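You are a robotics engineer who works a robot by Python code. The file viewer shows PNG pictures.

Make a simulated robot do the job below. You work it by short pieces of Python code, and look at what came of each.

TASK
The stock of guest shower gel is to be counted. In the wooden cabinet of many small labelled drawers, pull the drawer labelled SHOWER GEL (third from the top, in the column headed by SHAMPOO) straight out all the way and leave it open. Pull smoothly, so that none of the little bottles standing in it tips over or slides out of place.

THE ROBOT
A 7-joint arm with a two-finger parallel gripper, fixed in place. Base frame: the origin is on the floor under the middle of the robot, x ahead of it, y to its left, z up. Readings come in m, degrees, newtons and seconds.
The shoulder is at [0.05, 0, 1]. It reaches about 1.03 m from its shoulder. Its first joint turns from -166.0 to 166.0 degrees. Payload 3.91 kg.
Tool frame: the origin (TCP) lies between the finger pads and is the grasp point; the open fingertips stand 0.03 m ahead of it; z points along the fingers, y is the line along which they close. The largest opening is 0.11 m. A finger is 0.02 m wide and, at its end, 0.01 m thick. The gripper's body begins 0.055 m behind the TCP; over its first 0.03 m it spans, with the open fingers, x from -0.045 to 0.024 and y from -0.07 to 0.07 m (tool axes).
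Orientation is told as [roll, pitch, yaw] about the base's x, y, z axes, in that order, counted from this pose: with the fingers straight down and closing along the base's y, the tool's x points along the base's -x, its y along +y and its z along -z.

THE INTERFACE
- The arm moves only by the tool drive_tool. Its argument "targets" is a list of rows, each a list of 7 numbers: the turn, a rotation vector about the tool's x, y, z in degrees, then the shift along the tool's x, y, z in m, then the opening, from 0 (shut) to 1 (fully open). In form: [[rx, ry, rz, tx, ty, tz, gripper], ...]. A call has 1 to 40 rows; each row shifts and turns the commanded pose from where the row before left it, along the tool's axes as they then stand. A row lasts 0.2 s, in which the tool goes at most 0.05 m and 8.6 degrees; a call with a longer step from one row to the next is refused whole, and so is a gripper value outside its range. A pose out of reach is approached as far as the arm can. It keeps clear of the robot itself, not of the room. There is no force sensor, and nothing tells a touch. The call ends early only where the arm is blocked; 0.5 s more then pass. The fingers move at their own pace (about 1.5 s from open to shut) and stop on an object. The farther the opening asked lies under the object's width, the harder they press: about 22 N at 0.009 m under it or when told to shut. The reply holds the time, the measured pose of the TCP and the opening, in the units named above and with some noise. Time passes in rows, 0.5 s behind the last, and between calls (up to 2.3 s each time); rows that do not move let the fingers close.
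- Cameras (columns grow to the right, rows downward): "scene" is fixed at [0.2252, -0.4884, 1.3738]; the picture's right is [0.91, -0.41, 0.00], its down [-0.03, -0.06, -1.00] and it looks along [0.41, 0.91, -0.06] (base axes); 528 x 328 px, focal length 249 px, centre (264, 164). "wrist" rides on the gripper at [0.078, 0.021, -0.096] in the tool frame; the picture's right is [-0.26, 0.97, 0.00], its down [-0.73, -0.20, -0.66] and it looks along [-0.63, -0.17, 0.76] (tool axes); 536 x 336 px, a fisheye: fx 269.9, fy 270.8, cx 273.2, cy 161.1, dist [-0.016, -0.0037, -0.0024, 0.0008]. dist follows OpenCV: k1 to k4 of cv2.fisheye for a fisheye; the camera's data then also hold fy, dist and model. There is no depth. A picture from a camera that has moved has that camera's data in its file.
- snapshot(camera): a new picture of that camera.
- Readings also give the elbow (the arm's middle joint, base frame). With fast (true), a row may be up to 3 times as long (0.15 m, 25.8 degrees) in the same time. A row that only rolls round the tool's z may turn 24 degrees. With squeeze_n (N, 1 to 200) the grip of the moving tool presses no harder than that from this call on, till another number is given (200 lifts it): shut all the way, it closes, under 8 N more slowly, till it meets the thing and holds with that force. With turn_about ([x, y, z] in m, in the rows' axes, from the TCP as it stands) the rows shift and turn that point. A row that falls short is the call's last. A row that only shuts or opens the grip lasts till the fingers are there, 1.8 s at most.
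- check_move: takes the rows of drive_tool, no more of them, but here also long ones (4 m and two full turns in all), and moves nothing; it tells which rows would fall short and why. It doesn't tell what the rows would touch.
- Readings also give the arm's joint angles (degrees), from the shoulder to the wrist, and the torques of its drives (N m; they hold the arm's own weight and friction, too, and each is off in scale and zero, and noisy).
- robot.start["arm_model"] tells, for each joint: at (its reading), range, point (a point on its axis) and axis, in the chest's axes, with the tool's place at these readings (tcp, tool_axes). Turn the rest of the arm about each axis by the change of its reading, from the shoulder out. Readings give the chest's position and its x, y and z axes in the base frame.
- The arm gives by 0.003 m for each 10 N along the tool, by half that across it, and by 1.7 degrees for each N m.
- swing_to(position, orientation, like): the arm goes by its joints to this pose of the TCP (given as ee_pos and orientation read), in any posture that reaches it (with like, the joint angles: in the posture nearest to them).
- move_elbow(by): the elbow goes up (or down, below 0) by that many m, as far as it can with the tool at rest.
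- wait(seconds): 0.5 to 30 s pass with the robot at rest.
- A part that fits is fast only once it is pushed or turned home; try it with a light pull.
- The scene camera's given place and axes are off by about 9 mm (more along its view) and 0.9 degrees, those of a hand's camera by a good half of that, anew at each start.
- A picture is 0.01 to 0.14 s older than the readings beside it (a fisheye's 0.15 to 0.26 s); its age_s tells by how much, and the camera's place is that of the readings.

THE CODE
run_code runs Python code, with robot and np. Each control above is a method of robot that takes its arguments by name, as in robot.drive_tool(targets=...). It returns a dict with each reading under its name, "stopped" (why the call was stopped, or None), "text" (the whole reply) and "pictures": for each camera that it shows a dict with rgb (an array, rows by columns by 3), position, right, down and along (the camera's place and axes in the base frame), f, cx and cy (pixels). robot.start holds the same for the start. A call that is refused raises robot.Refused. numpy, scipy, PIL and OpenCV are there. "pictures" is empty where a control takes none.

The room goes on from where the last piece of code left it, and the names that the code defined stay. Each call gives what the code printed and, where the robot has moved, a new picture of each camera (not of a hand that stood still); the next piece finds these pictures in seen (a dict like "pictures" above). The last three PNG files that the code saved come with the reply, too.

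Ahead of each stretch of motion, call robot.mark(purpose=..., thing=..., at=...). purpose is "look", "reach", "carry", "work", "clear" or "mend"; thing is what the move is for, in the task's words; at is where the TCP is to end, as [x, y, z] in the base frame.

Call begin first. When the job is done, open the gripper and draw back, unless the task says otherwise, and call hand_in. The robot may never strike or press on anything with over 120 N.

Request:
begin()

```text
The code runs in /workdir/runs/start0.
time: 0.0
ee_pos: [0.3994, 0.4705, 1.0699]
orientation: [0.0, 0.0, 0.1]
width: 0.1098
joint angles: [-53.3, 22.1, 0.0, 87.8, 0.0, 70.1, 53.3]
joint torques: [1.17, -21.47, 0.33, -10.18, 0.01, -0.09, -0.23]
elbow: [0.1655, 0.1564, 1.3728]
chest position: [0.0005, -0.0004, 0.9997]
chest axes: [[1.0, 0.0004, 0.0], [-0.0004, 1.0, -0.0001], [0.0, 0.0001, 1.0]]
at 0 s; pictures: scene, wrist
```

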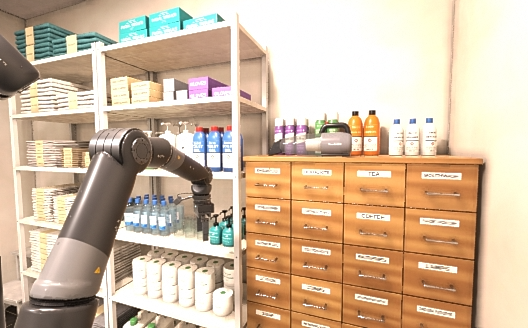

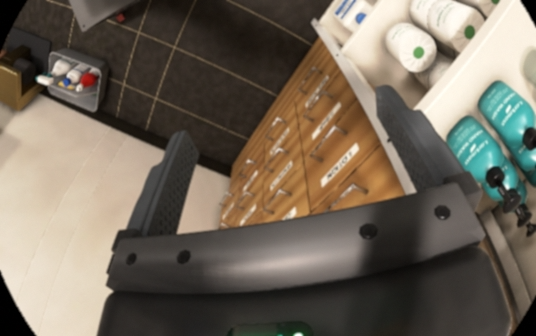

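```python
from PIL import Image
import cv2
s=robot.start
for k,v in s.items():
    if k!='pictures': print(k,v)
for c,p in s['pictures'].items():
    print(c,{k:v for k,v in p.items() if k!='rgb'})
im=s['pictures']['scene']['rgb']
Image.fromarray(im[140:328,230:500]).resize((270*5,188*5),Image.LANCZOS).save('a.png')
Image.fromarray(s['pictures']['wrist']['rgb']).resize((536*2,336*2),Image.LANCZOS).save('b.png')
```

```text
stopped None
text time: 0.0
ee_pos: [0.3994, 0.4705, 1.0699]
orientation: [0.0, 0.0, 0.1]
width: 0.1098
joint angles: [-53.3, 22.1, 0.0, 87.8, 0.0, 70.1, 53.3]
joint torques: [1.17, -21.47, 0.33, -10.18, 0.01, -0.09, -0.23]
elbow: [0.1655, 0.1564, 1.3728]
chest position: [0.0005, -0.0004, 0.9997]
chest axes: [[1.0, 0.0004, 0.0], [-0.0004, 1.0, -0.0001], [0.0, 0.0001, 1.0]]
time 0.0
ee_pos [0.3994, 0.4705, 1.0699]
orientation [0.0, 0.0, 0.1]
width 0.1098
joint angles [-53.3, 22.1, 0.0, 87.8, 0.0, 70.1, 53.3]
joint torques [1.17, -21.47, 0.33, -10.18, 0.01, -0.09, -0.23]
elbow [0.1655, 0.1564, 1.3728]
chest position [0.0005, -0.0004, 0.9997]
chest axes [[1.0, 0.0004, 0.0], [-0.0004, 1.0, -0.0001], [0.0, 0.0001, 1.0]]
arm_model {'at': [-53.35, 22.12, -0.02, 87.8, 0.0, 70.07, 53.31], 'range': [[-164.0, 164.0], [-84.0, 118.0], [-147.0, 147.0], [2.0, 147.0], [-164.0, 164.0], [-115.0, 115.0], [-172.0, 172.0]], 'point': [[0.05, -0.0001, -0.1798], [0.05, -0.0001, 0.0002], [0.0783, 0.038, 0.117], [0.1663, 0.1562, 0.3744], [0.2462, 0.2636, 0.368], [0.3989, 0.4687, 0.2754], [0.3989, 0.4687, 0.2054]], 'axis': [[0.0, 0.0001, -1.0], [-0.8023, 0.597, 0.0], [0.2248, 0.3021, 0.9264], [-0.8021, 0.5972, -0.0001], [0.5615, 0.7541, -0.3407], [-0.8021, 0.5972, -0.0001], [0.0002, 0.0001, -1.0]], 'slides': [False, False, False, False, False, False, False], 'tcp': [0.3989, 0.4687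, 0.0704], 'tool_axes': [[-1.0, -0.0005, -0.0002], [-0.0005, 1.0, 0.0001], [0.0002, 0.0001, -1.0]]}
scene {'position': array([ 0.2252, -0.4884,  1.3738]), 'right': array([ 0.9127, -0.4086,  0.    ]), 'down': array([-0.0253, -0.0565, -0.9981]), 'along': array([ 0.4079,  0.9109, -0.0619]), 'f': 249.2, 'cx': 264.0, 'cy': 164.0, 'age_s': 0.077}
wrist {'position': array([0.3213, 0.4906, 1.1665]), 'right': array([ 2.577e-01,  9.662e-01, -2.000e-04]), 'down': array([ 0.7287, -0.1943,  0.6567]), 'along': array([ 0.6345, -0.1693, -0.7542]), 'f': 269.9, 'cx': 273.2, 'cy': 161.1, 'fy': 270.8, 'dist': array([-0.016 , -0.0037, -0.0024,  0.0008]), 'model': 'fisheye', 'age_s': 0.183}
at 0 s; pictures: a.png, b.png
```

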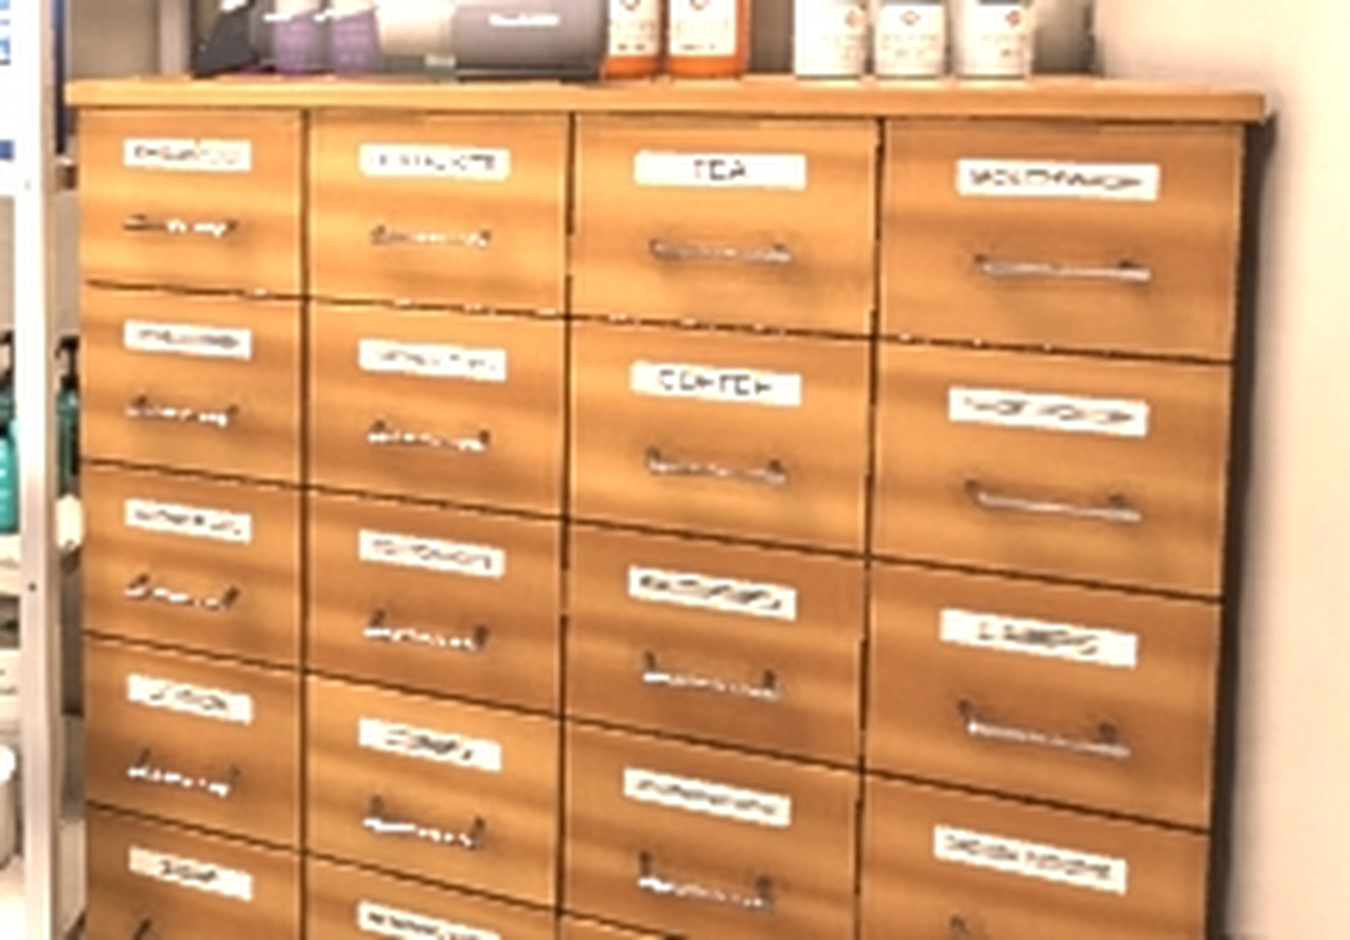

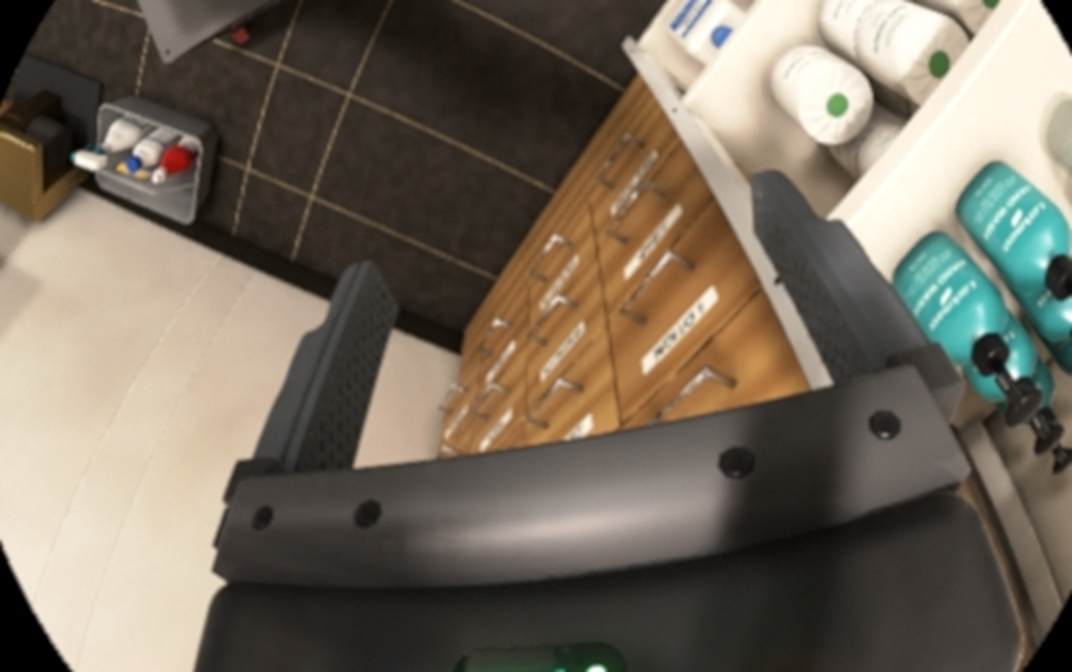

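```python
def avg(cam,n=8):
    ps=[robot.snapshot(camera=cam)['pictures'][cam] for _ in range(n)]
    p=dict(ps[-1]); p['rgb']=np.mean([q['rgb'].astype(float) for q in ps],0).astype(np.uint8)
    return p
def ray(p,u,v):
    if p.get('model')=='fisheye':
        x=(u-p['cx'])/p['f']; y=(v-p['cy'])/p['fy']; rd=np.hypot(x,y); th=rd; k=p['dist']
        for _ in range(20): th=rd/(1+k[0]*th**2+k[1]*th**4+k[2]*th**6+k[3]*th**8)
        d=np.array([np.sin(th)*x/rd,np.sin(th)*y/rd,np.cos(th)])
    else:
        d=np.array([(u-p['cx'])/p['f'],(v-p['cy'])/p['f'],1.])
    w=d[0]*np.array(p['right'])+d[1]*np.array(p['down'])+d[2]*np.array(p['along'])
    return np.array(p['position']),w/np.linalg.norm(w)
def proj(p,X):
    d=np.array(X)-p['position']; x,y,z=d@p['right'],d@p['down'],d@p['along']
    if p.get('model')=='fisheye':
        r=np.hypot(x,y); th=np.arctan2(r,z);k=p['dist']; rd=th*(1+k[0]*th**2+k[1]*th**4+k[2]*th**6+k[3]*th**8)
        return np.array([p['cx']+p['f']*rd*x/r,p['cy']+p['fy']*rd*y/r])
    return np.array([p['cx']+p['f']*x/z,p['cy']+p['f']*y/z])
def tri(rays):
    A=np.zeros((3,3));b=np.zeros(3)
    for o,d in rays:
        M=np.eye(3)-np.outer(d,d);A+=M;b+=M@o
    X=np.linalg.solve(A,b)
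    return X,[np.linalg.norm(np.cross(X-o,d)) for o,d in rays]
def crop(p,x0,y0,x1,y1,k,name):
    from PIL import ImageDraw
    im=Image.fromarray(p['rgb'][y0:y1,x0:x1]).resize(((x1-x0)*k,(y1-y0)*k),Image.BICUBIC)
    d=ImageDraw.Draw(im)
    for x in range((x0//10+1)*10,x1,10):
        X=(x-x0+.5)*k; d.line([X,0,X,8],fill=(0,255,0)); d.text((X+2,8),str(x),fill=(0,255,0))
    for y in range((y0//10+1)*10,y1,10):
        Y=(y-y0+.5)*k; d.line([0,Y,8,Y],fill=(0,255,0)); d.text((10,Y-4),str(y),fill=(0,255,0))
    im.save(name)
S0=avg('scene');W0=avg('wrist')
crop(S0,235,150,355,328,8,'a.png')
crop(W0,210,10,420,240,6,'b.png')
Image.fromarray(S0['rgb']).resize((528*3,328*3),Image.LANCZOS).save('c.png')
```

```text
at 0 s; pictures: a.png, b.png, c.png
```

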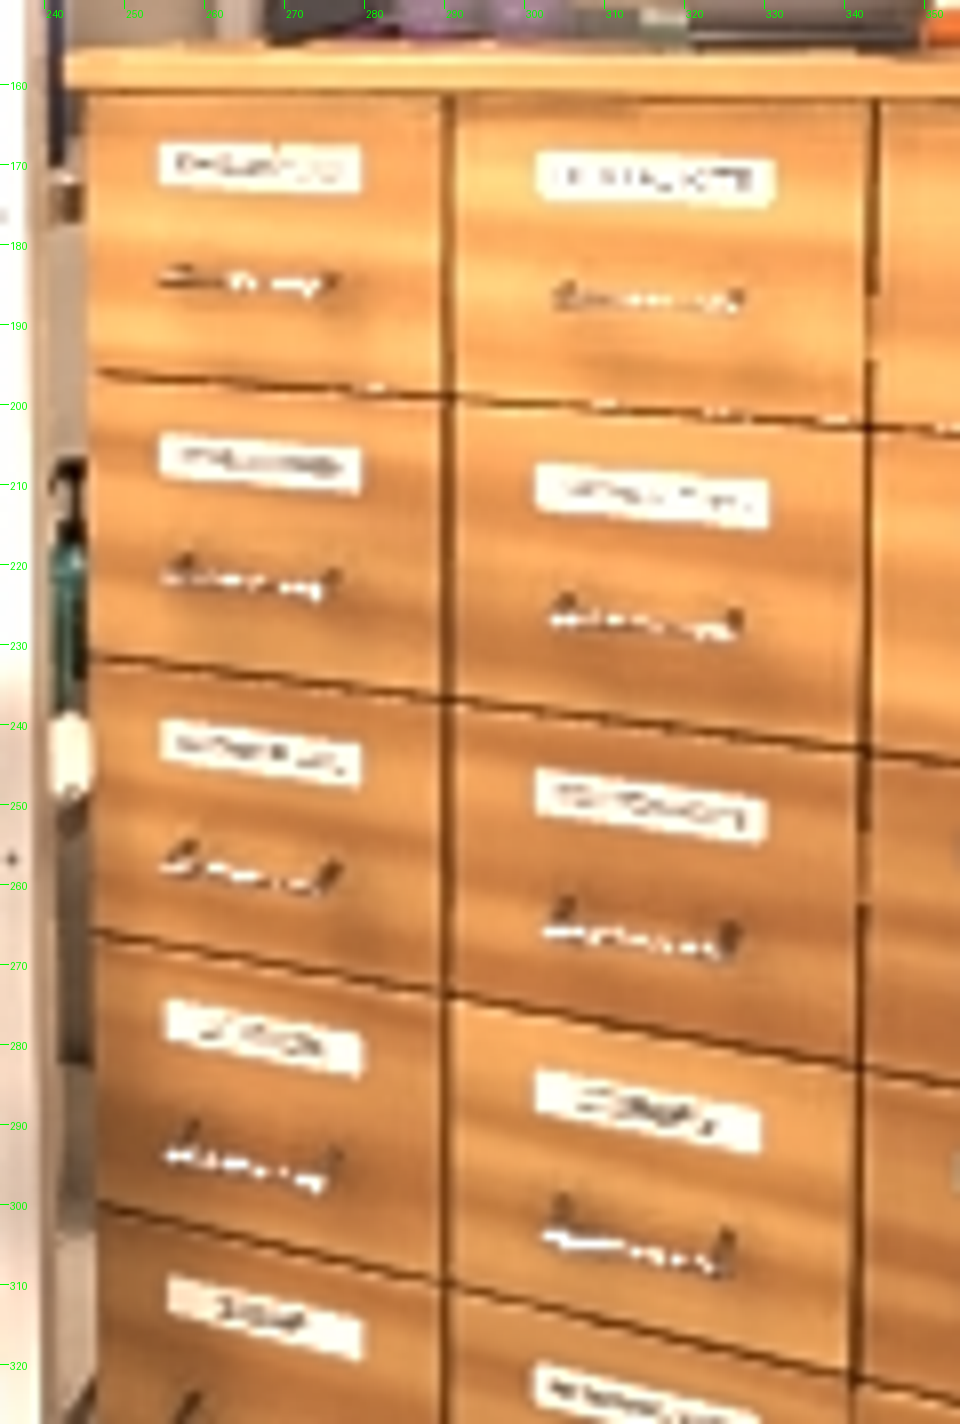

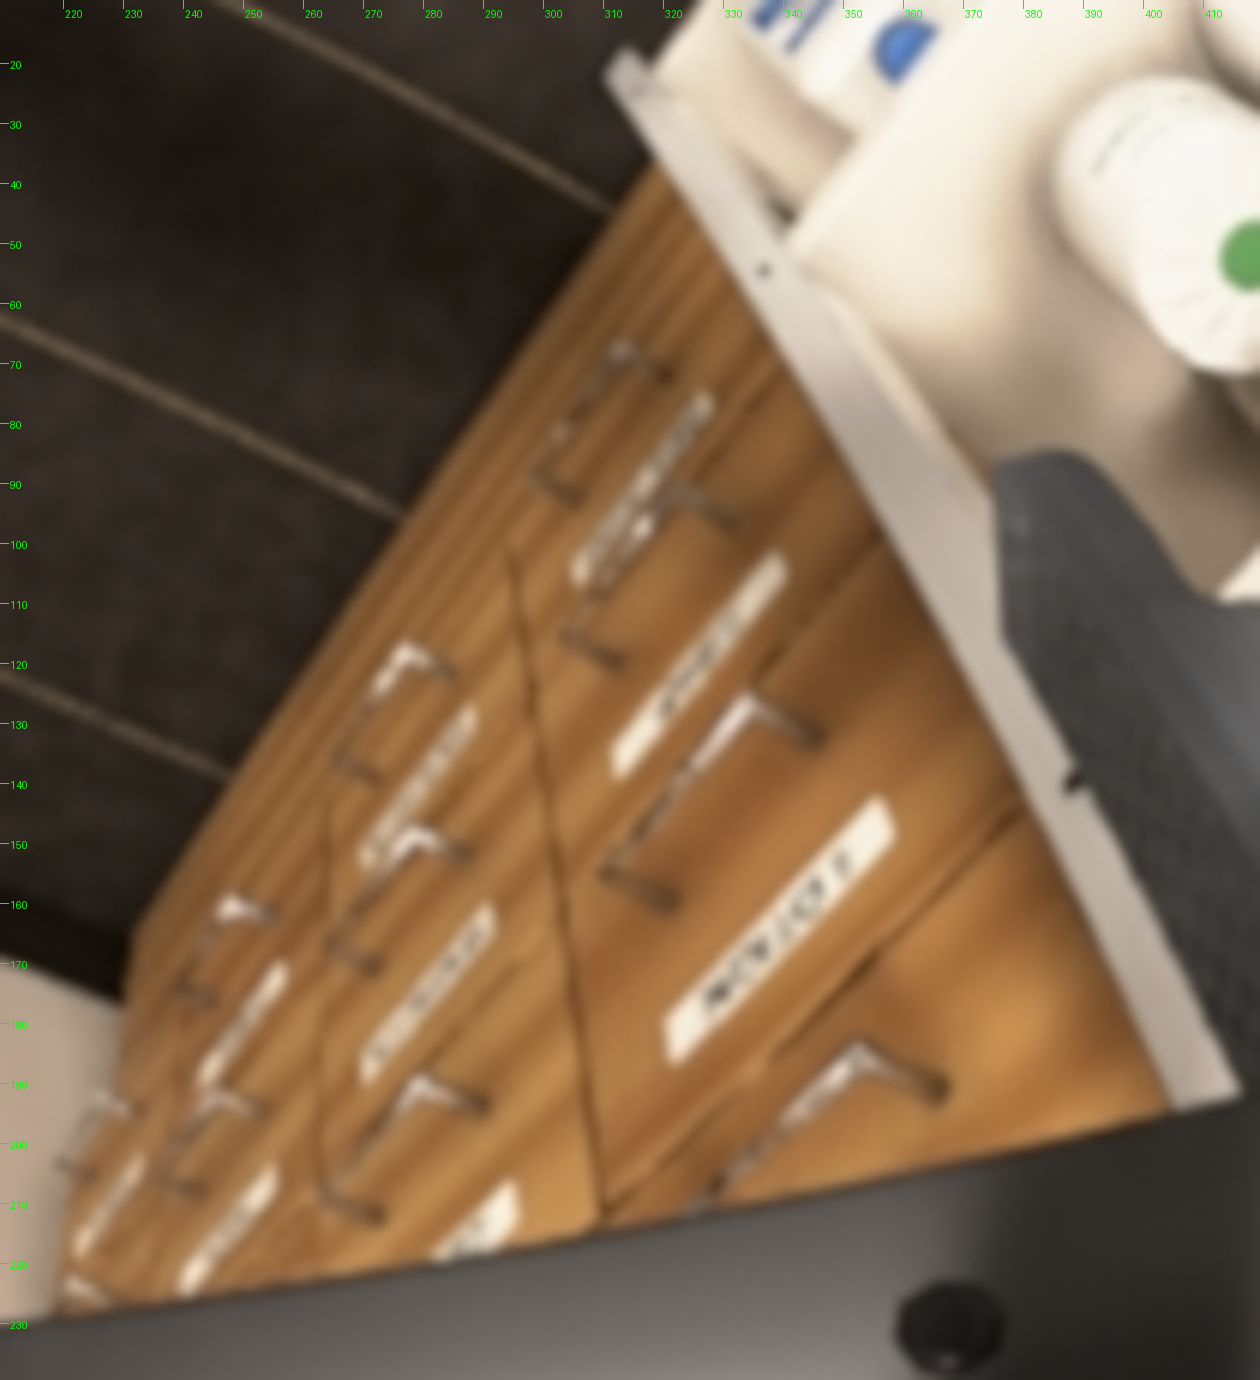

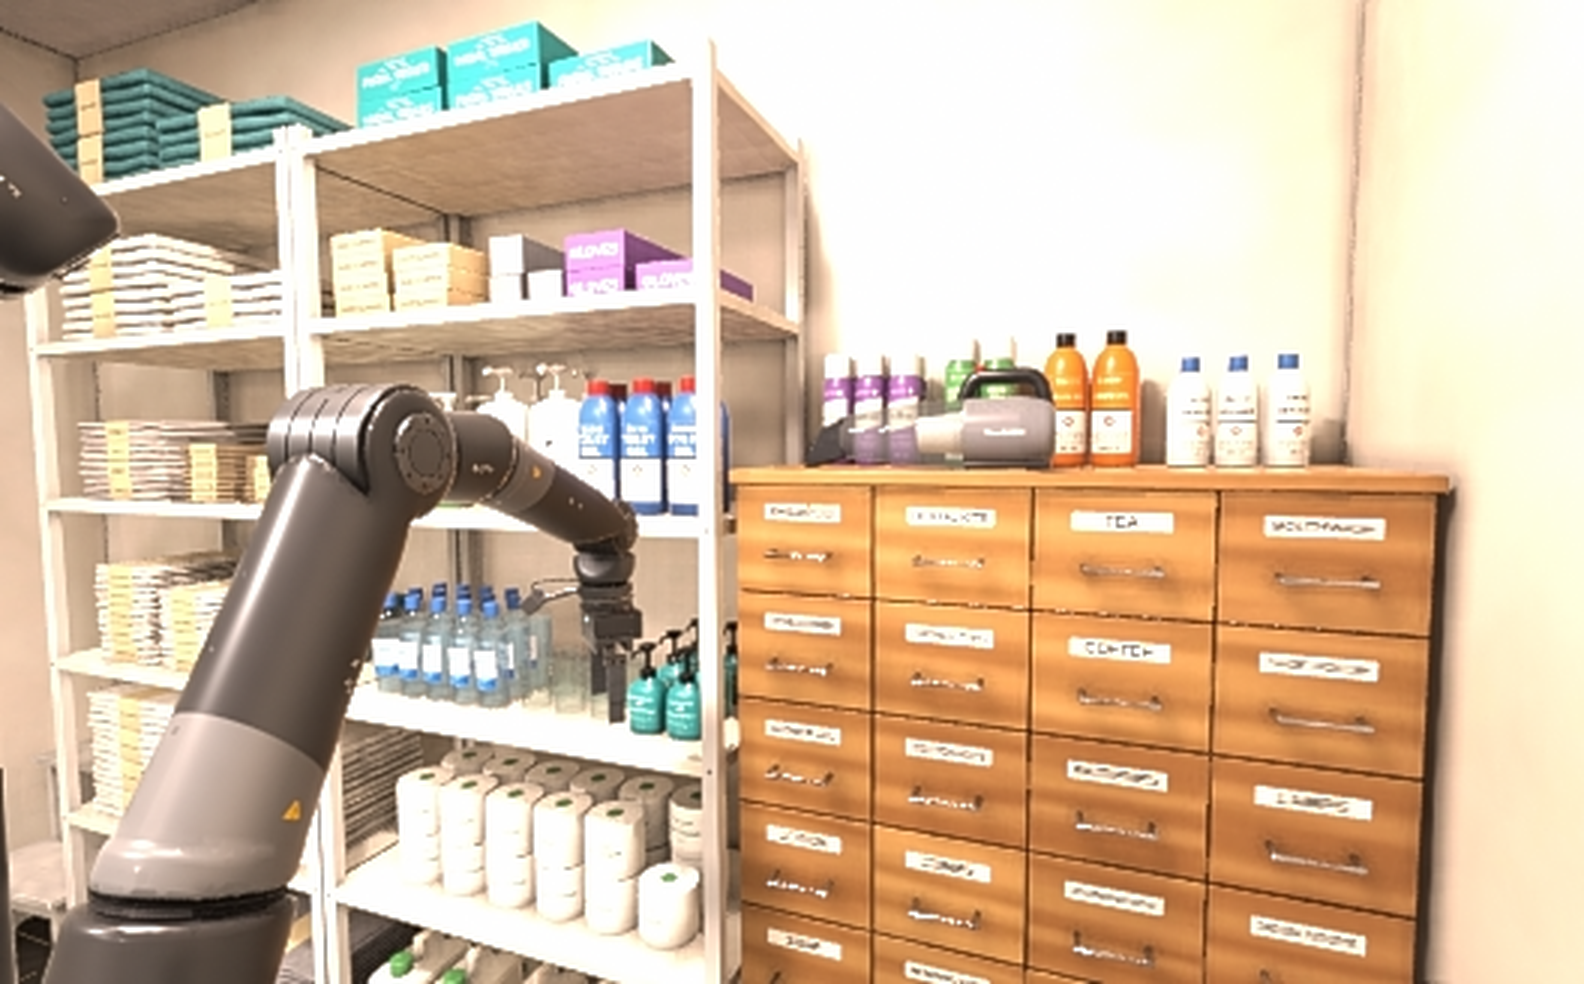

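```python
pairs={'lotL':((255.6,277.3),(357.7,145.3)),'lotR':((280.2,282.1),(321.7,183.8)),
'h3postL':((258.4,256.0),(366.7,191.3)),'h3L':((256,258.7),(353,185.8)),
'h4L':((256.5,294.4),(334.7,127.2)),'h4R':((275,298.1),(311.3,155.5)),
'junc34':((290.9,274.2),(310.7,212)),'c2h4L':((303.5,304.4),(280,190.8)),'c2h4R':((324.7,308.1),(264.5,209.2)),
'soapL':((255.8,311.5),(339,103.5)),'soapR':((280.2,317.5),(313,138))}
for k,(a,b) in pairs.items():
    X,e=tri([ray(S0,*a),ray(W0,b[0]-.5,b[1]-.5)]); print(k,X.round(3),np.round(e,4))
# orientation from row lines
crop(S0,340,150,490,328,7,'a.png')
```

```text
lotL [0.656 0.568 0.769] [0.0013 0.0013]
lotR [0.742 0.484 0.768] [0.001 0.001]
h3postL [0.666 0.558 0.875] [0.0022 0.0022]
h3L [0.645 0.535 0.876] [0.0024 0.0024]
h4L [0.647 0.534 0.707] [0.0021 0.0021]
h4R [0.711 0.473 0.707] [0.0012 0.0012]
junc34 [0.777 0.451 0.812] [0.0005 0.0005]
c2h4L [0.799 0.379 0.71 ] [0.0016 0.0016]
c2h4R [0.864 0.32  0.709] [0.0008 0.0008]
soapL [0.655 0.563 0.604] [0.0015 0.0015]
soapR [0.743 0.484 0.601] [0.0016 0.0016]
at 0 s; pictures: a.png
```

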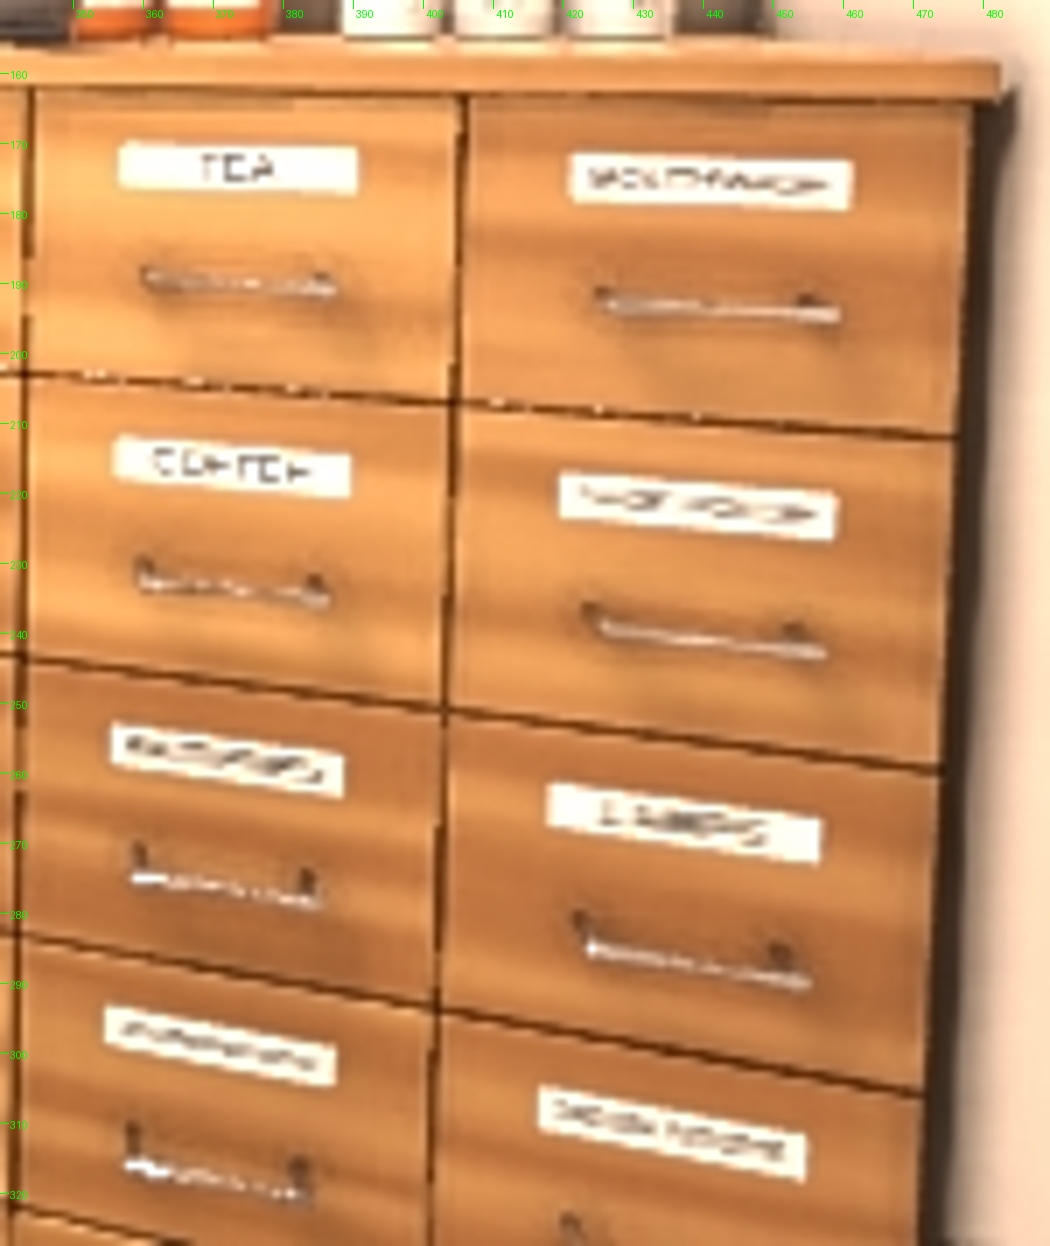

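```python
from scipy.spatial.transform import Rotation as Rot
from scipy.optimize import least_squares
def hitz(p,u,v,z):
    o,d=ray(p,u,v); return o+d*(z-o[2])/d[2]
for name,z,pts in [('34',0.812,[(246.5,266.3),(290.9,274.2),(342.4,283.3),(402.3,294.2),(471.5,306.3)]),('45',0.644,[(247.3,300.3),(290.9,310.3),(341.7,322.2)]),('23',0.98,[(246.5,231.9),(290.9,237.3),(343,243.6),(403.5,251.3),(474.3,260.1)])]:
    P=np.array([hitz(S0,u,v,z) for u,v in pts]); d=P[-1]-P[0]
    print(name,P.round(3).tolist(),np.degrees(np.arctan2(d[1],d[0])),np.linalg.norm(np.diff(P,axis=0),axis=1).round(3))
# wrist: floor line of cabinet
P=np.array([hitz(W0,u,v,0) for u,v in [(318,36),(275,97),(247,139),(232,163)]]);print(P.round(3)); d=P[-1]-P[0];print(np.degrees(np.arctan2(d[1],d[0])))
a=np.radians(45.3); n=np.array([np.cos(a),np.sin(a),0]); l=np.array([-n[1],n[0],0]); up=np.array([0,0,1.])
X,e=tri([ray(S0,236.9,257.3),ray(W0,388.3,139.3)]);print('post',X,e,X@n,X@l)
print('front',np.array([0.742,0.484,0])@n,'handle',np.array([0.678,0.504,0])@n,np.array([0.678,0.504,0])@l)
def hitplane(p,u,v,nn,c):
    o,d=ray(p,u,v); return o+d*(c-o@nn)/(d@nn)
R_=hitplane(S0,483,160,n,0.855);print('right top',R_,R_@l)
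C=hitplane(S0,450,140,l,R_@l-0.02);print('corner',C@n)
C=hitplane(S0,266,100,l,X@l);print('rear post',C@n)
am=robot.start['arm_model']
def fk(q,pts=False):
    T=np.eye(4);ps=[]
    for i in range(7):
        R=Rot.from_rotvec(np.array(am['axis'][i])/np.linalg.norm(am['axis'][i])*np.radians(q[i]-am['at'][i])).as_matrix();p=np.array(am['point'][i])
        ps.append(T[:3,:3]@p+T[:3,3]+[0,0,1])
        M=np.eye(4);M[:3,:3]=R;M[:3,3]=p-R@p;T=T@M
    P=T[:3,:3]@np.array(am['tcp'])+T[:3,3]+[0,0,1];Rm=T[:3,:3]@np.array(am['tool_axes']).T
    return (P,Rm,np.array(ps)) if pts else (P,Rm)
R0=np.diag([-1.,1,-1])
def ori2R(o): return Rot.from_euler('xyz',o,degrees=True).as_matrix()@R0
def R2ori(R): return Rot.from_matrix(R@R0.T).as_euler('xyz',degrees=True)
def grip(phi,side=1):
    ph=np.radians(phi); z=n*np.cos(ph)-up*np.sin(ph); x=l*side; y=np.cross(z,x); return np.c_[x,y,z]
def rows_from(P,R,path):
    rows=[]
    for Pn,Rn,g in path:
        rows.append([*np.degrees(Rot.from_matrix(R.T@Rn).as_rotvec()),*(R.T@(Pn-P)),g]); P,R=Pn,Rn
    return [[float(x) for x in r] for r in rows]
H=np.array([0.678,0.504,0.876])
Pc=np.array(robot.start['ee_pos']);Rc=ori2R(robot.start['orientation'])
for phi in (0,15,30):
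  for side in (1,-1):
    G=grip(phi,side)
    path=[(H-0.1*n,G,.5),(H-0.012*n,G,.5)]+[(H-(0.012+t)*n,G,.5) for t in (0.1,0.2,0.25,0.3,0.35,0.4,0.45,0.5)]
    r=robot.check_move(targets=rows_from(Pc,Rc,path)); print(phi,side,r['text'])
```

```text
34 [[0.622, 0.603, 0.812], [0.778, 0.451, 0.812], [0.936, 0.298, 0.812], [1.093, 0.142, 0.812], [1.251, -0.01, 0.812]] -44.2831681254257 [0.217 0.22  0.221 0.219]
45 [[0.625, 0.601, 0.644], [0.779, 0.451, 0.644], [0.935, 0.296, 0.644]] -44.53239517280974 [0.215 0.22 ]
23 [[0.623, 0.602, 0.98], [0.778, 0.453, 0.98], [0.938, 0.301, 0.98], [1.096, 0.145, 0.98], [1.255, -0.009, 0.98]] -43.98816631107256 [0.215 0.221 0.222 0.221]
[[ 0.657  0.603  0.   ]
 [ 0.91   0.343  0.   ]
 [ 1.115  0.133  0.   ]
 [ 1.255 -0.006  0.   ]]
-45.54531285806686
post [0.57333065 0.59651168 0.86858432] [np.float64(0.0009439268631387024), np.float64(0.0009439268631385853)] 0.8272779349564438 0.012060032351403802
front 0.8659458148399223 handle 0.8351445433375099 -0.12741111306939498
right top [ 1.2405418  -0.02474753  1.33531431] -0.8991837381825895
corner 1.2560008394782636
rear post 1.2185779957352758
0 1 would fall short: row 7, 8, 9, 10 (row 7: joint 4 at its end (1 is at the shoulder); short by 0.04 m and 0.0 degrees; no clear posture reaches the last pose from here)
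0 -1 would fall short: row 7, 8, 9, 10 (row 7: joint 4 at its end (1 is at the shoulder); short by 0.039 m and 0.0 degrees; no clear posture reaches the last pose from here)
15 1 would fall short: row 7, 8, 9, 10 (row 7: joint 4 at its end (1 is at the shoulder); short by 0.052 m and 0.0 degrees; no clear posture reaches the last pose from here)
15 -1 would fall short: row 7, 8, 9, 10 (row 7: joint 4 at its end (1 is at the shoulder); short by 0.051 m and 0.0 degrees; no clear posture reaches the last pose from here)
30 1 would fall short: row 7, 8, 9, 10 (row 7: joint 4 at its end (1 is at the shoulder); short by 0.036 m and 0.0 degrees; no clear posture reaches the last pose from here)
30 -1 would fall short: row 7, 8, 9, 10 (row 7: joint 4 at its end (1 is at the shoulder); short by 0.039 m and 0.0 degrees; no clear posture reaches the last pose from here)
at 0 s; pictures: scene, wrist
```

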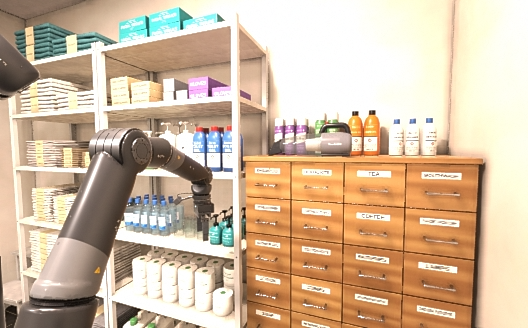

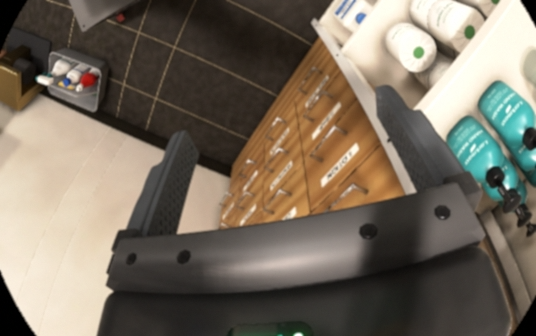

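```python
a=np.radians(45.4); n=np.array([np.cos(a),np.sin(a),0]); l=np.array([-n[1],n[0],0])
def grip2(yaw,phi=0): return Rot.from_euler('z',yaw,degrees=True).as_matrix()@grip(phi,1)
lo=np.array(am['range'])[:,0];hi=np.array(am['range'])[:,1]
def ik(P,R,q0,w=np.array([1,1,3,1,1,1,.5])):
    def f(q):
        p,r=fk(q); return np.r_[(p-P)*1000,np.degrees(Rot.from_matrix(r.T@R).as_rotvec())*5,(q-q0)*w*0.01]
    s=least_squares(f,np.clip(q0,lo+.1,hi-.1),bounds=(lo,hi)); return s.x,np.linalg.norm(s.fun[:6])
q0=np.array(robot.start['joint angles'])
for yaw in (0,15,20,25):
    G=grip2(yaw)
    ts=(0.1,0.2,0.25,0.3,0.325,0.35,0.375,0.4,0.45)
    path=[(H-0.1*G[:,2],G,.5),(H-0.006*n,G,.5)]+[(H-(0.006+t)*n,G,.5) for t in ts]
    r=robot.check_move(targets=rows_from(Pc,Rc,path)); print(yaw,r['text'])
    q=np.array([-35,30,0,120,0,-60,90.])
    for P,R,g in [path[i] for i in (0,1,3,5,7)]:
        q,e=ik(P,R,q); print('   ',q.round(0),round(e,2))
print({k:v for k,v in r.items() if k!='pictures'})
```

```text
0 would fall short: row 7, 8, 9, 10, 11 (row 7: joint 4 at its end (1 is at the shoulder); short by 0.009 m and 0.0 degrees; no clear posture reaches the last pose from here)
    [-35.  49.  -0. 113. -11. -73.  93.] 0.0
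    [-36.  55.   0.  96. -10. -61.  95.] 0.0
    [-32.  45.  -0. 130. -14. -85.  91.] 0.0
    [-28.  43.  -1. 144. -18. -97.  88.] 0.0
    [ -35.   47.  -11.  147.  -20. -107.   93.] 22.74
15 would fall short: row 9, 10, 11 (row 9: joint 4 at its end (1 is at the shoulder); short by 0.026 m and 0.0 degrees; no clear posture reaches the last pose from here; it does with the tool turned by [0.0, 0.0, 30.0] degrees about the base axes)
    [-27.  51.  -1. 108. -35. -73. 103.] 0.0
    [-32.  57.  -1.  92. -32. -63. 107.] 0.0
    [-26.  45.  -1. 127. -35. -84.  95.] 0.0
    [-20.  43.  -1. 140. -41. -93.  88.] 0.0
    [-16.  44.  -2. 147. -46. -98.  83.] 0.0
20 would fall short: row 9, 10, 11 (row 9: joint 4 at its end (1 is at the shoulder); short by 0.009 m and 0.0 degrees; no clear posture reaches the last pose from here; it does with the tool turned by [0.0, 0.0, 30.0] degrees about the base axes)
    [-26.  52.  -1. 105. -43. -73. 107.] 0.0
    [-31.  57.  -1.  90. -39. -65. 111.] 0.0
    [-24.  46.  -1. 125. -42. -84.  97.] 0.0
    [-19.  44.  -2. 139. -48. -92.  89.] 0.0
    [-14.  44.  -2. 145. -53. -96.  84.] 0.0
25 would fall short: row 10, 11 (row 10: joint 4 at its end (1 is at the shoulder); short by 0.014 m and 0.0 degrees; no clear posture reaches the last pose from here; it does with the tool turned by [0.0, 0.0, 15.0] degrees about the base axes)
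    [-24.  53.  -2. 101. -50. -74. 110.] 0.0
    [-30.  58.  -2.  88. -46. -66. 115.] 0.0
    [-23.  46.  -2. 123. -49. -84.  99.] 0.0
    [-17.  44.  -2. 137. -55. -91.  91.] 0.0
    [-13.  43.  -3. 143. -59. -95.  86.] 0.0
{'stopped': None, 'text': 'would fall short: row 10, 11 (row 10: joint 4 at its end (1 is at the shoulder); short by 0.014 m and 0.0 degrees; no clear posture reaches the last pose from here; it does with the tool turned by [0.0, 0.0, 15.0] degrees about the base axes)', 'would fall short': 'row 10, 11 (row 10: joint 4 at its end (1 is at the shoulder); short by 0.014 m and 0.0 degrees; no clear posture reaches the last pose from here; it does with the tool turned by [0.0, 0.0, 15.0] degrees about the base axes)'}
at 0 s; pictures: scene, wrist
```

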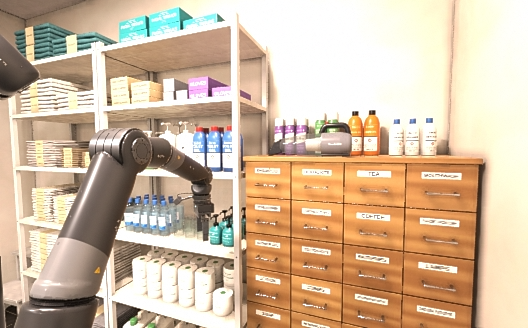

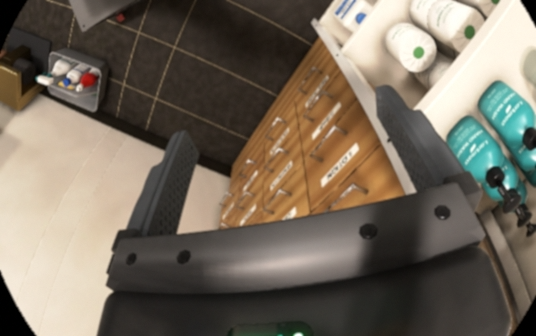

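```python
G=grip2(20); Ppre=H-0.11*G[:,2]
qpre,e=ik(Ppre,G,np.array([-26,52,0,105,-43,-73,107.]));print(qpre.round(1),e,Ppre,R2ori(G))
tp=np.array([[x,y,0.03] for x in(-.01,.01) for y in(-.065,.065)]+[[x,y,-.055] for x in(-.045,.024) for y in(-.07,.07)]+[[.11,y,-.096] for y in (-.01,.05)])
for t in np.linspace(0,1,11):
    P,R,ps=fk(q0+(qpre-q0)*t,True); W=P+tp@R.T
    print(round(t,1),P.round(3),'n',round(P@n,3),'l',round(P@l,3),'max n',(W@n).max().round(3),'wrist n',(ps[5]@n).round(3))
```

```text
[-23.8  51.5  -0.2 106.1 -43.9 -73.6 105.5] 5.11699028777659e-05 [0.63220911 0.40398403 0.876     ] [ 90.    0.  -24.6]
0.0 [0.399 0.468 1.071] n 0.614 l 0.045 max n 0.695 wrist n 0.614
0.1 [0.461 0.475 1.031] n 0.662 l 0.006 max n 0.734 wrist n 0.626
0.2 [0.518 0.477 0.998] n 0.703 l -0.033 max n 0.77 wrist n 0.635
0.3 [0.567 0.477 0.97 ] n 0.738 l -0.069 max n 0.806 wrist n 0.638
0.4 [0.607 0.474 0.947] n 0.764 l -0.1 max n 0.832 wrist n 0.636
0.5 [0.637 0.469 0.927] n 0.781 l -0.124 max n 0.847 wrist n 0.63
0.6 [0.656 0.463 0.911] n 0.79 l -0.142 max n 0.851 wrist n 0.62
0.7 [0.664 0.455 0.897] n 0.79 l -0.153 max n 0.844 wrist n 0.605
0.8 [0.661 0.443 0.886] n 0.78 l -0.16 max n 0.826 wrist n 0.587
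0.9 [0.65  0.426 0.879] n 0.76 l -0.164 max n 0.799 wrist n 0.564
1.0 [0.632 0.404 0.876] n 0.732 l -0.166 max n 0.763 wrist n 0.539
at 0 s; pictures: none, as the robot has not moved
```

```python
def mj(t): return 10*t**3-15*t**4+6*t**5
def cs(t): return 0.5-0.5*np.cos(np.pi*t)
N=24; path=[]; q=q0.copy(); P0,Rr0=fk(q0); off=Pc-P0
for i in range(1,N+1):
    s=cs(i/N); qq=q0+(qpre-q0)*s; Pt=P0+(Ppre-P0)*s
    def f(x):
        z=qq.copy(); z[[0,1,3]]=x; return fk(z)[0]-Pt
    x=least_squares(f,q[[0,1,3]]).x; q=qq.copy(); q[[0,1,3]]=x
    P,R=fk(q); path.append((P+off*(1-s),R,1-(1-0.45)*min(1,s*1.1)))
    W=P+tp@R.T
    if i%3==0: print(i,q.round(0),P.round(3),(W@n).max().round(3))
rows=rows_from(Pc,Rc,path)
print(np.round([np.linalg.norm(r[:3]) for r in rows],1))
print(robot.check_move(targets=rows)['text'])
```

```text
3 [-53.  21.  -0.  91.  -2.  65.  55.] [0.408 0.466 1.063] 0.696
6 [-52.  19.  -0.  98.  -6.  49.  61.] [0.433 0.459 1.042] 0.697
9 [-49.  18.  -0. 108. -14.  26.  69.] [0.471 0.449 1.011] 0.717
12 [-43.  21.  -0. 115. -22.  -2.  79.] [0.516 0.436 0.973] 0.737
15 [-35.  29.  -0. 118. -30. -29.  89.] [0.56  0.424 0.936] 0.752
18 [-29.  39.  -0. 115. -37. -53.  98.] [0.598 0.413 0.904] 0.76
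21 [-25.  48.  -0. 109. -42. -68. 103.] [0.623 0.406 0.883] 0.763
24 [-24.  51.  -0. 106. -44. -74. 105.] [0.632 0.404 0.876] 0.763
[0.5 1.5 2.4 3.2 3.9 4.5 5.  5.3 5.5 5.6 5.7 5.8 5.9 6.  6.1 6.1 5.9 5.6
 5.2 4.5 3.7 2.8 1.7 0.6]
every row is in reach
at 0 s; pictures: scene, wrist
```

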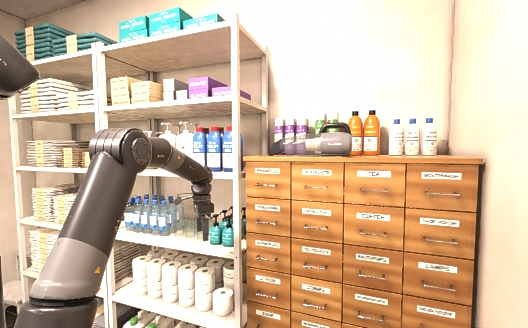

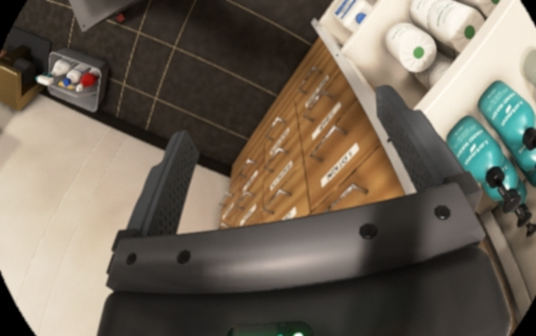

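```python
ext=[(H-0.006*n,G,.45)]+[(H-(0.006+t)*n,G,.45) for t in (0.1,0.2,0.3,0.35)]
t=robot.check_move(targets=rows_from(Pc,Rc,path+ext))['text']; print(t)
if 'every row' in t:
    robot.mark(purpose='reach',thing='handle of the SHOWER GEL drawer',at=[float(x) for x in Ppre])
    r=robot.drive_tool(targets=rows); print(r['text'])
    Pcmd,Rcmd=path[-1][0],path[-1][1]
    W1=avg('wrist'); S1=avg('scene')
    Image.fromarray(W1['rgb']).resize((536*3,336*3),Image.BICUBIC).save('a.png')
```

```text
every row is in reach
time: 5.1
ee_pos: [0.6339, 0.4015, 0.8755]
orientation: [89.8, -0.1, -24.7]
width: 0.0499
joint angles: [2.2, 57.6, 32.6, 106.2, -53.3, -56.3, 88.9]
joint torques: [0.3, -27.04, 6.97, -5.2, 0.0, -1.33, -0.14]
elbow: [0.4207, 0.0078, 1.1959]
joints allow a turn about the tool's z of: [230.0, -360.0]
chest position: [0.0006, -0.0004, 0.9997]
chest axes: [[1.0, 0.0004, -0.0001], [-0.0004, 1.0, -0.0001], [0.0001, 0.0001, 1.0]]
at 5 s; pictures: scene, wrist, a.png
```

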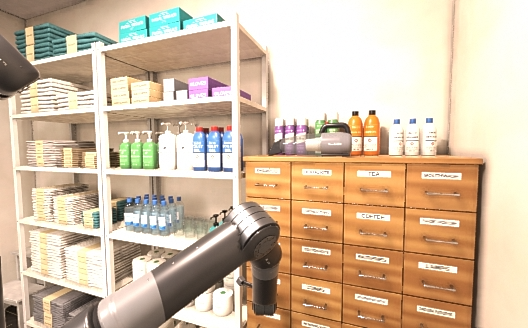

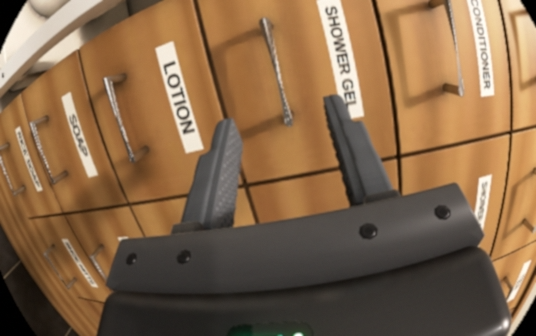

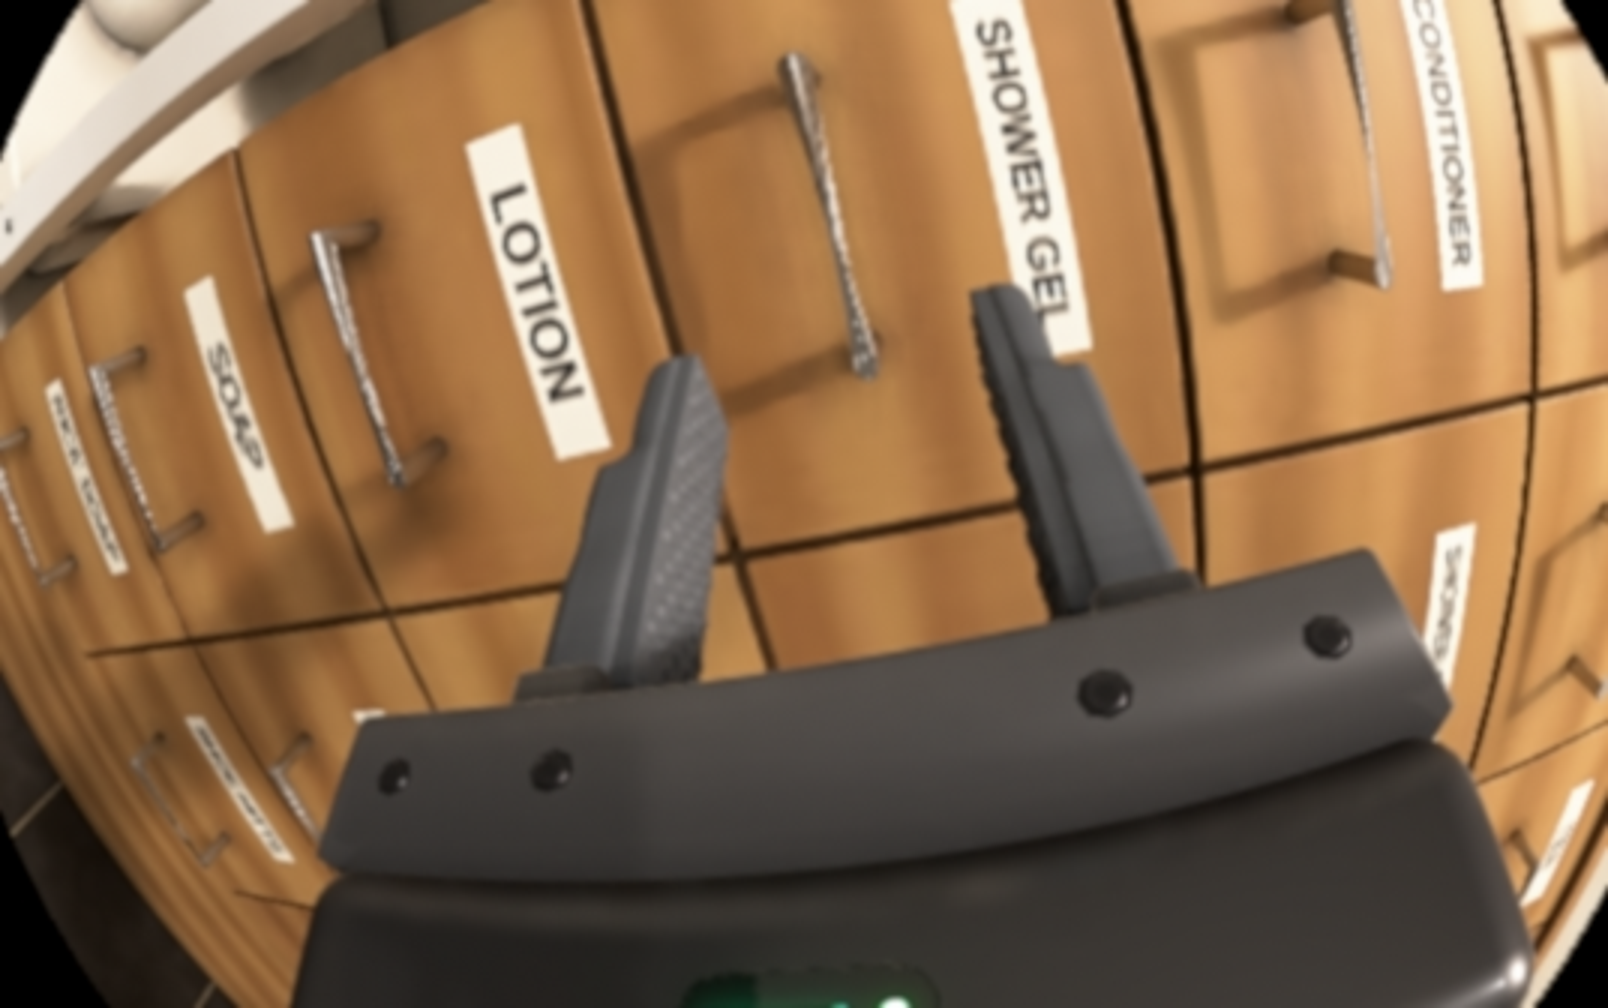

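```python
# model: u to the right from the col1/col2 gap, v up from the row3/4 gap, d out of the front
names=['a','n0','l0','z0','w','h','lw','lh','lz','hl','hd','hz','pl']
x0=np.array([45.4,0.866,-0.236,0.812,0.22,0.168,0.12,0.03,0.125,0.09,0.031,0.064,0.088])
def pt(x,kind,r,c=1,s=0,t=0):
    m=dict(zip(names,x)); aa=np.radians(m['a']); nn=np.array([np.cos(aa),np.sin(aa),0]); ll=np.array([-nn[1],nn[0],0])
    uc=(c-1.5)*m['w']; vb=(3-r)*m['h']; d=0
    if kind=='J': u=(c-1)*m['w']; v=vb
    if kind=='L': u=uc+s*m['lw']/2; v=vb+m['lz']+t*m['lh']/2
    if kind=='H': u=uc+s*m['hl']/2; v=vb+m['hz']; d=m['hd']
    if kind=='P': u=uc+s*m['pl']/2; v=vb+m['hz']
    return nn*(m['n0']-d)+ll*(m['l0']-u)+up*(m['z0']+v)
oW1=[(('L',4,1,-1,-1),(465,146)),(('L',4,1,-1,1),(520,124)),(('L',4,1,1,1),(611,447)),(('L',4,1,1,-1),(557,461)),
(('L',5,1,-1,-1),(184,292)),(('L',5,1,-1,1),(212,277)),(('L',5,1,1,1),(294,525)),(('L',5,1,1,-1),(267,533)),
(('L',3,1,1,1),(1092,349)),(('L',2,1,1,1),(1483,286)),(('L',2,1,1,-1),(1443,291)),
(('J',1,1),(1532,397)),(('J',2,1),(1195,467)),(('J',3,1),(736,553)),(('J',4,1),(389,612)),(('J',5,1),(192,642)),
(('H',3,1,-1),(794,64)),(('H',3,1,1),(865,367)),(('H',4,1,-1),(320,242)),(('H',4,1,1),(399,477)),(('H',2,1,1),(1382,277)),(('H',5,1,-1),(98,373)),(('H',5,1,1),(159,543)),
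(('P',4,1,-1),(370,232)),(('P',4,1,1),(436,450)),(('P',2,1,1),(1338,264)),(('P',2,1,-1),(1295,12)),(('P',5,1,-1),(140,355)),(('P',5,1,1),(197,522))]
oW1=[(k,np.array(p)/3-.5) for k,p in oW1]
oW0=[(('L',4,1,-1,0),(357.7,145.3)),(('L',4,1,1,0),(321.7,183.8)),(('P',3,1,-1),(366.7,191.3)),(('H',3,1,-1),(353,185.8)),(('H',4,1,-1),(334.7,127.2)),(('H',4,1,1),(311.3,155.5)),(('J',3,1),(310.7,212)),(('H',4,2,-1),(280,190.8)),(('H',4,2,1),(264.5,209.2)),(('L',5,1,-1,0),(339,103.5)),(('L',5,1,1,0),(313,138)),(('P',4,1,-1),(346,132.7)),(('P',4,1,1),(322,160.3))]
oW0=[(k,np.array(p)-.5) for k,p in oW0]
oS=[(('J',3,1),(290.9,274.2)),(('J',3,2),(342.4,283.3)),(('J',3,3),(402.3,294.2)),(('J',4,1),(290.9,310.3)),(('J',4,2),(341.7,322.2)),(('J',2,1),(290.9,237.3)),(('J',2,2),(343,243.6)),(('J',2,3),(403.5,251.3)),(('J',1,1),(291,199.6)),(('J',1,2),(343.6,203.4)),(('J',1,3),(404.8,207.5)),(('L',4,1,-1,0),(255.6,277.3)),(('L',4,1,1,0),(280.2,282.1)),(('H',4,1,-1),(256.5,294.4)),(('H',4,1,1),(275,298.1))]
def adj(p,e):
    B=np.c_[p['right'],p['down'],p['along']]; B2=B@Rot.from_rotvec(np.radians(e[:3])).as_matrix()
    q=dict(p); q['position']=p['position']+B@e[3:]; q['right'],q['down'],q['along']=B2.T; return q
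def res(X):
    x=X[:13]; ew=X[13:19]; es=X[19:25]; out=[]
    for p,e,obs,sg in ((W1,ew,oW1,.6),(W0,ew,oW0,.8),(S0,es,oS,.5)):
        pp=adj(p,e)
        for k,uv in obs: out+=list((proj(pp,pt(x,*k))-uv)/sg)
    return np.r_[out,ew[:3]/.35,ew[3:]/.003,es[:3]/.55,es[3:]/.006]
sol=least_squares(res,np.r_[x0,np.zeros(12)]); X=sol.x; sd=np.sqrt(np.diag(np.linalg.inv(sol.jac.T@sol.jac)))
for k,v,s_ in zip(names,X,sd): print(k,round(v,4),round(s_,4))
print(X[13:].round(4),np.sqrt(np.mean(sol.fun**2)))
H2=pt(X[:13],'H',3,1,0);print(H2,H2@n,H2@l)
Wc=adj(W1,X[13:19]); Pm=np.array(r['ee_pos']);Rm=ori2R(r['orientation'])
from PIL import ImageDraw
im=Image.fromarray(W1['rgb']).resize((536*3,336*3),Image.BICUBIC); d=ImageDraw.Draw(im)
for cam,col in((W1,(255,0,0)),(Wc,(0,255,0))):
  for xx in(-.01,.01):
    for yy in(-.025,.025):
        u,v=(proj(cam,Pm+Rm@[xx,yy,.03])+.5)*3; d.ellipse([u-3,v-3,u+3,v+3],fill=col)
u,v=(proj(Wc,H2)+.5)*3; d.ellipse([u-3,v-3,u+3,v+3],fill=(0,0,255))
im.crop((500,0,1300,700)).save('a.png')
```

```text
a 45.3999 0.203
n0 0.8706 0.0022
l0 -0.2463 0.004
z0 0.8103 0.001
w 0.2206 0.0011
h 0.1702 0.0009
lw 0.1203 0.0008
lh 0.0227 0.0006
lz 0.1255 0.0009
hl 0.0892 0.0007
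hd 0.0309 0.0005
hz 0.064 0.0006
pl 0.0897 0.0007
[-0.1407  0.1411 -0.3218 -0.0031  0.0027 -0.0029 -0.1248  0.3344  0.1745
  0.0044 -0.0031 -0.0011] 0.6484737545569317
[0.6864465  0.50236838 0.8743417 ] 0.8396898786793094 -0.13602829057102042
at 5 s; pictures: a.png
```

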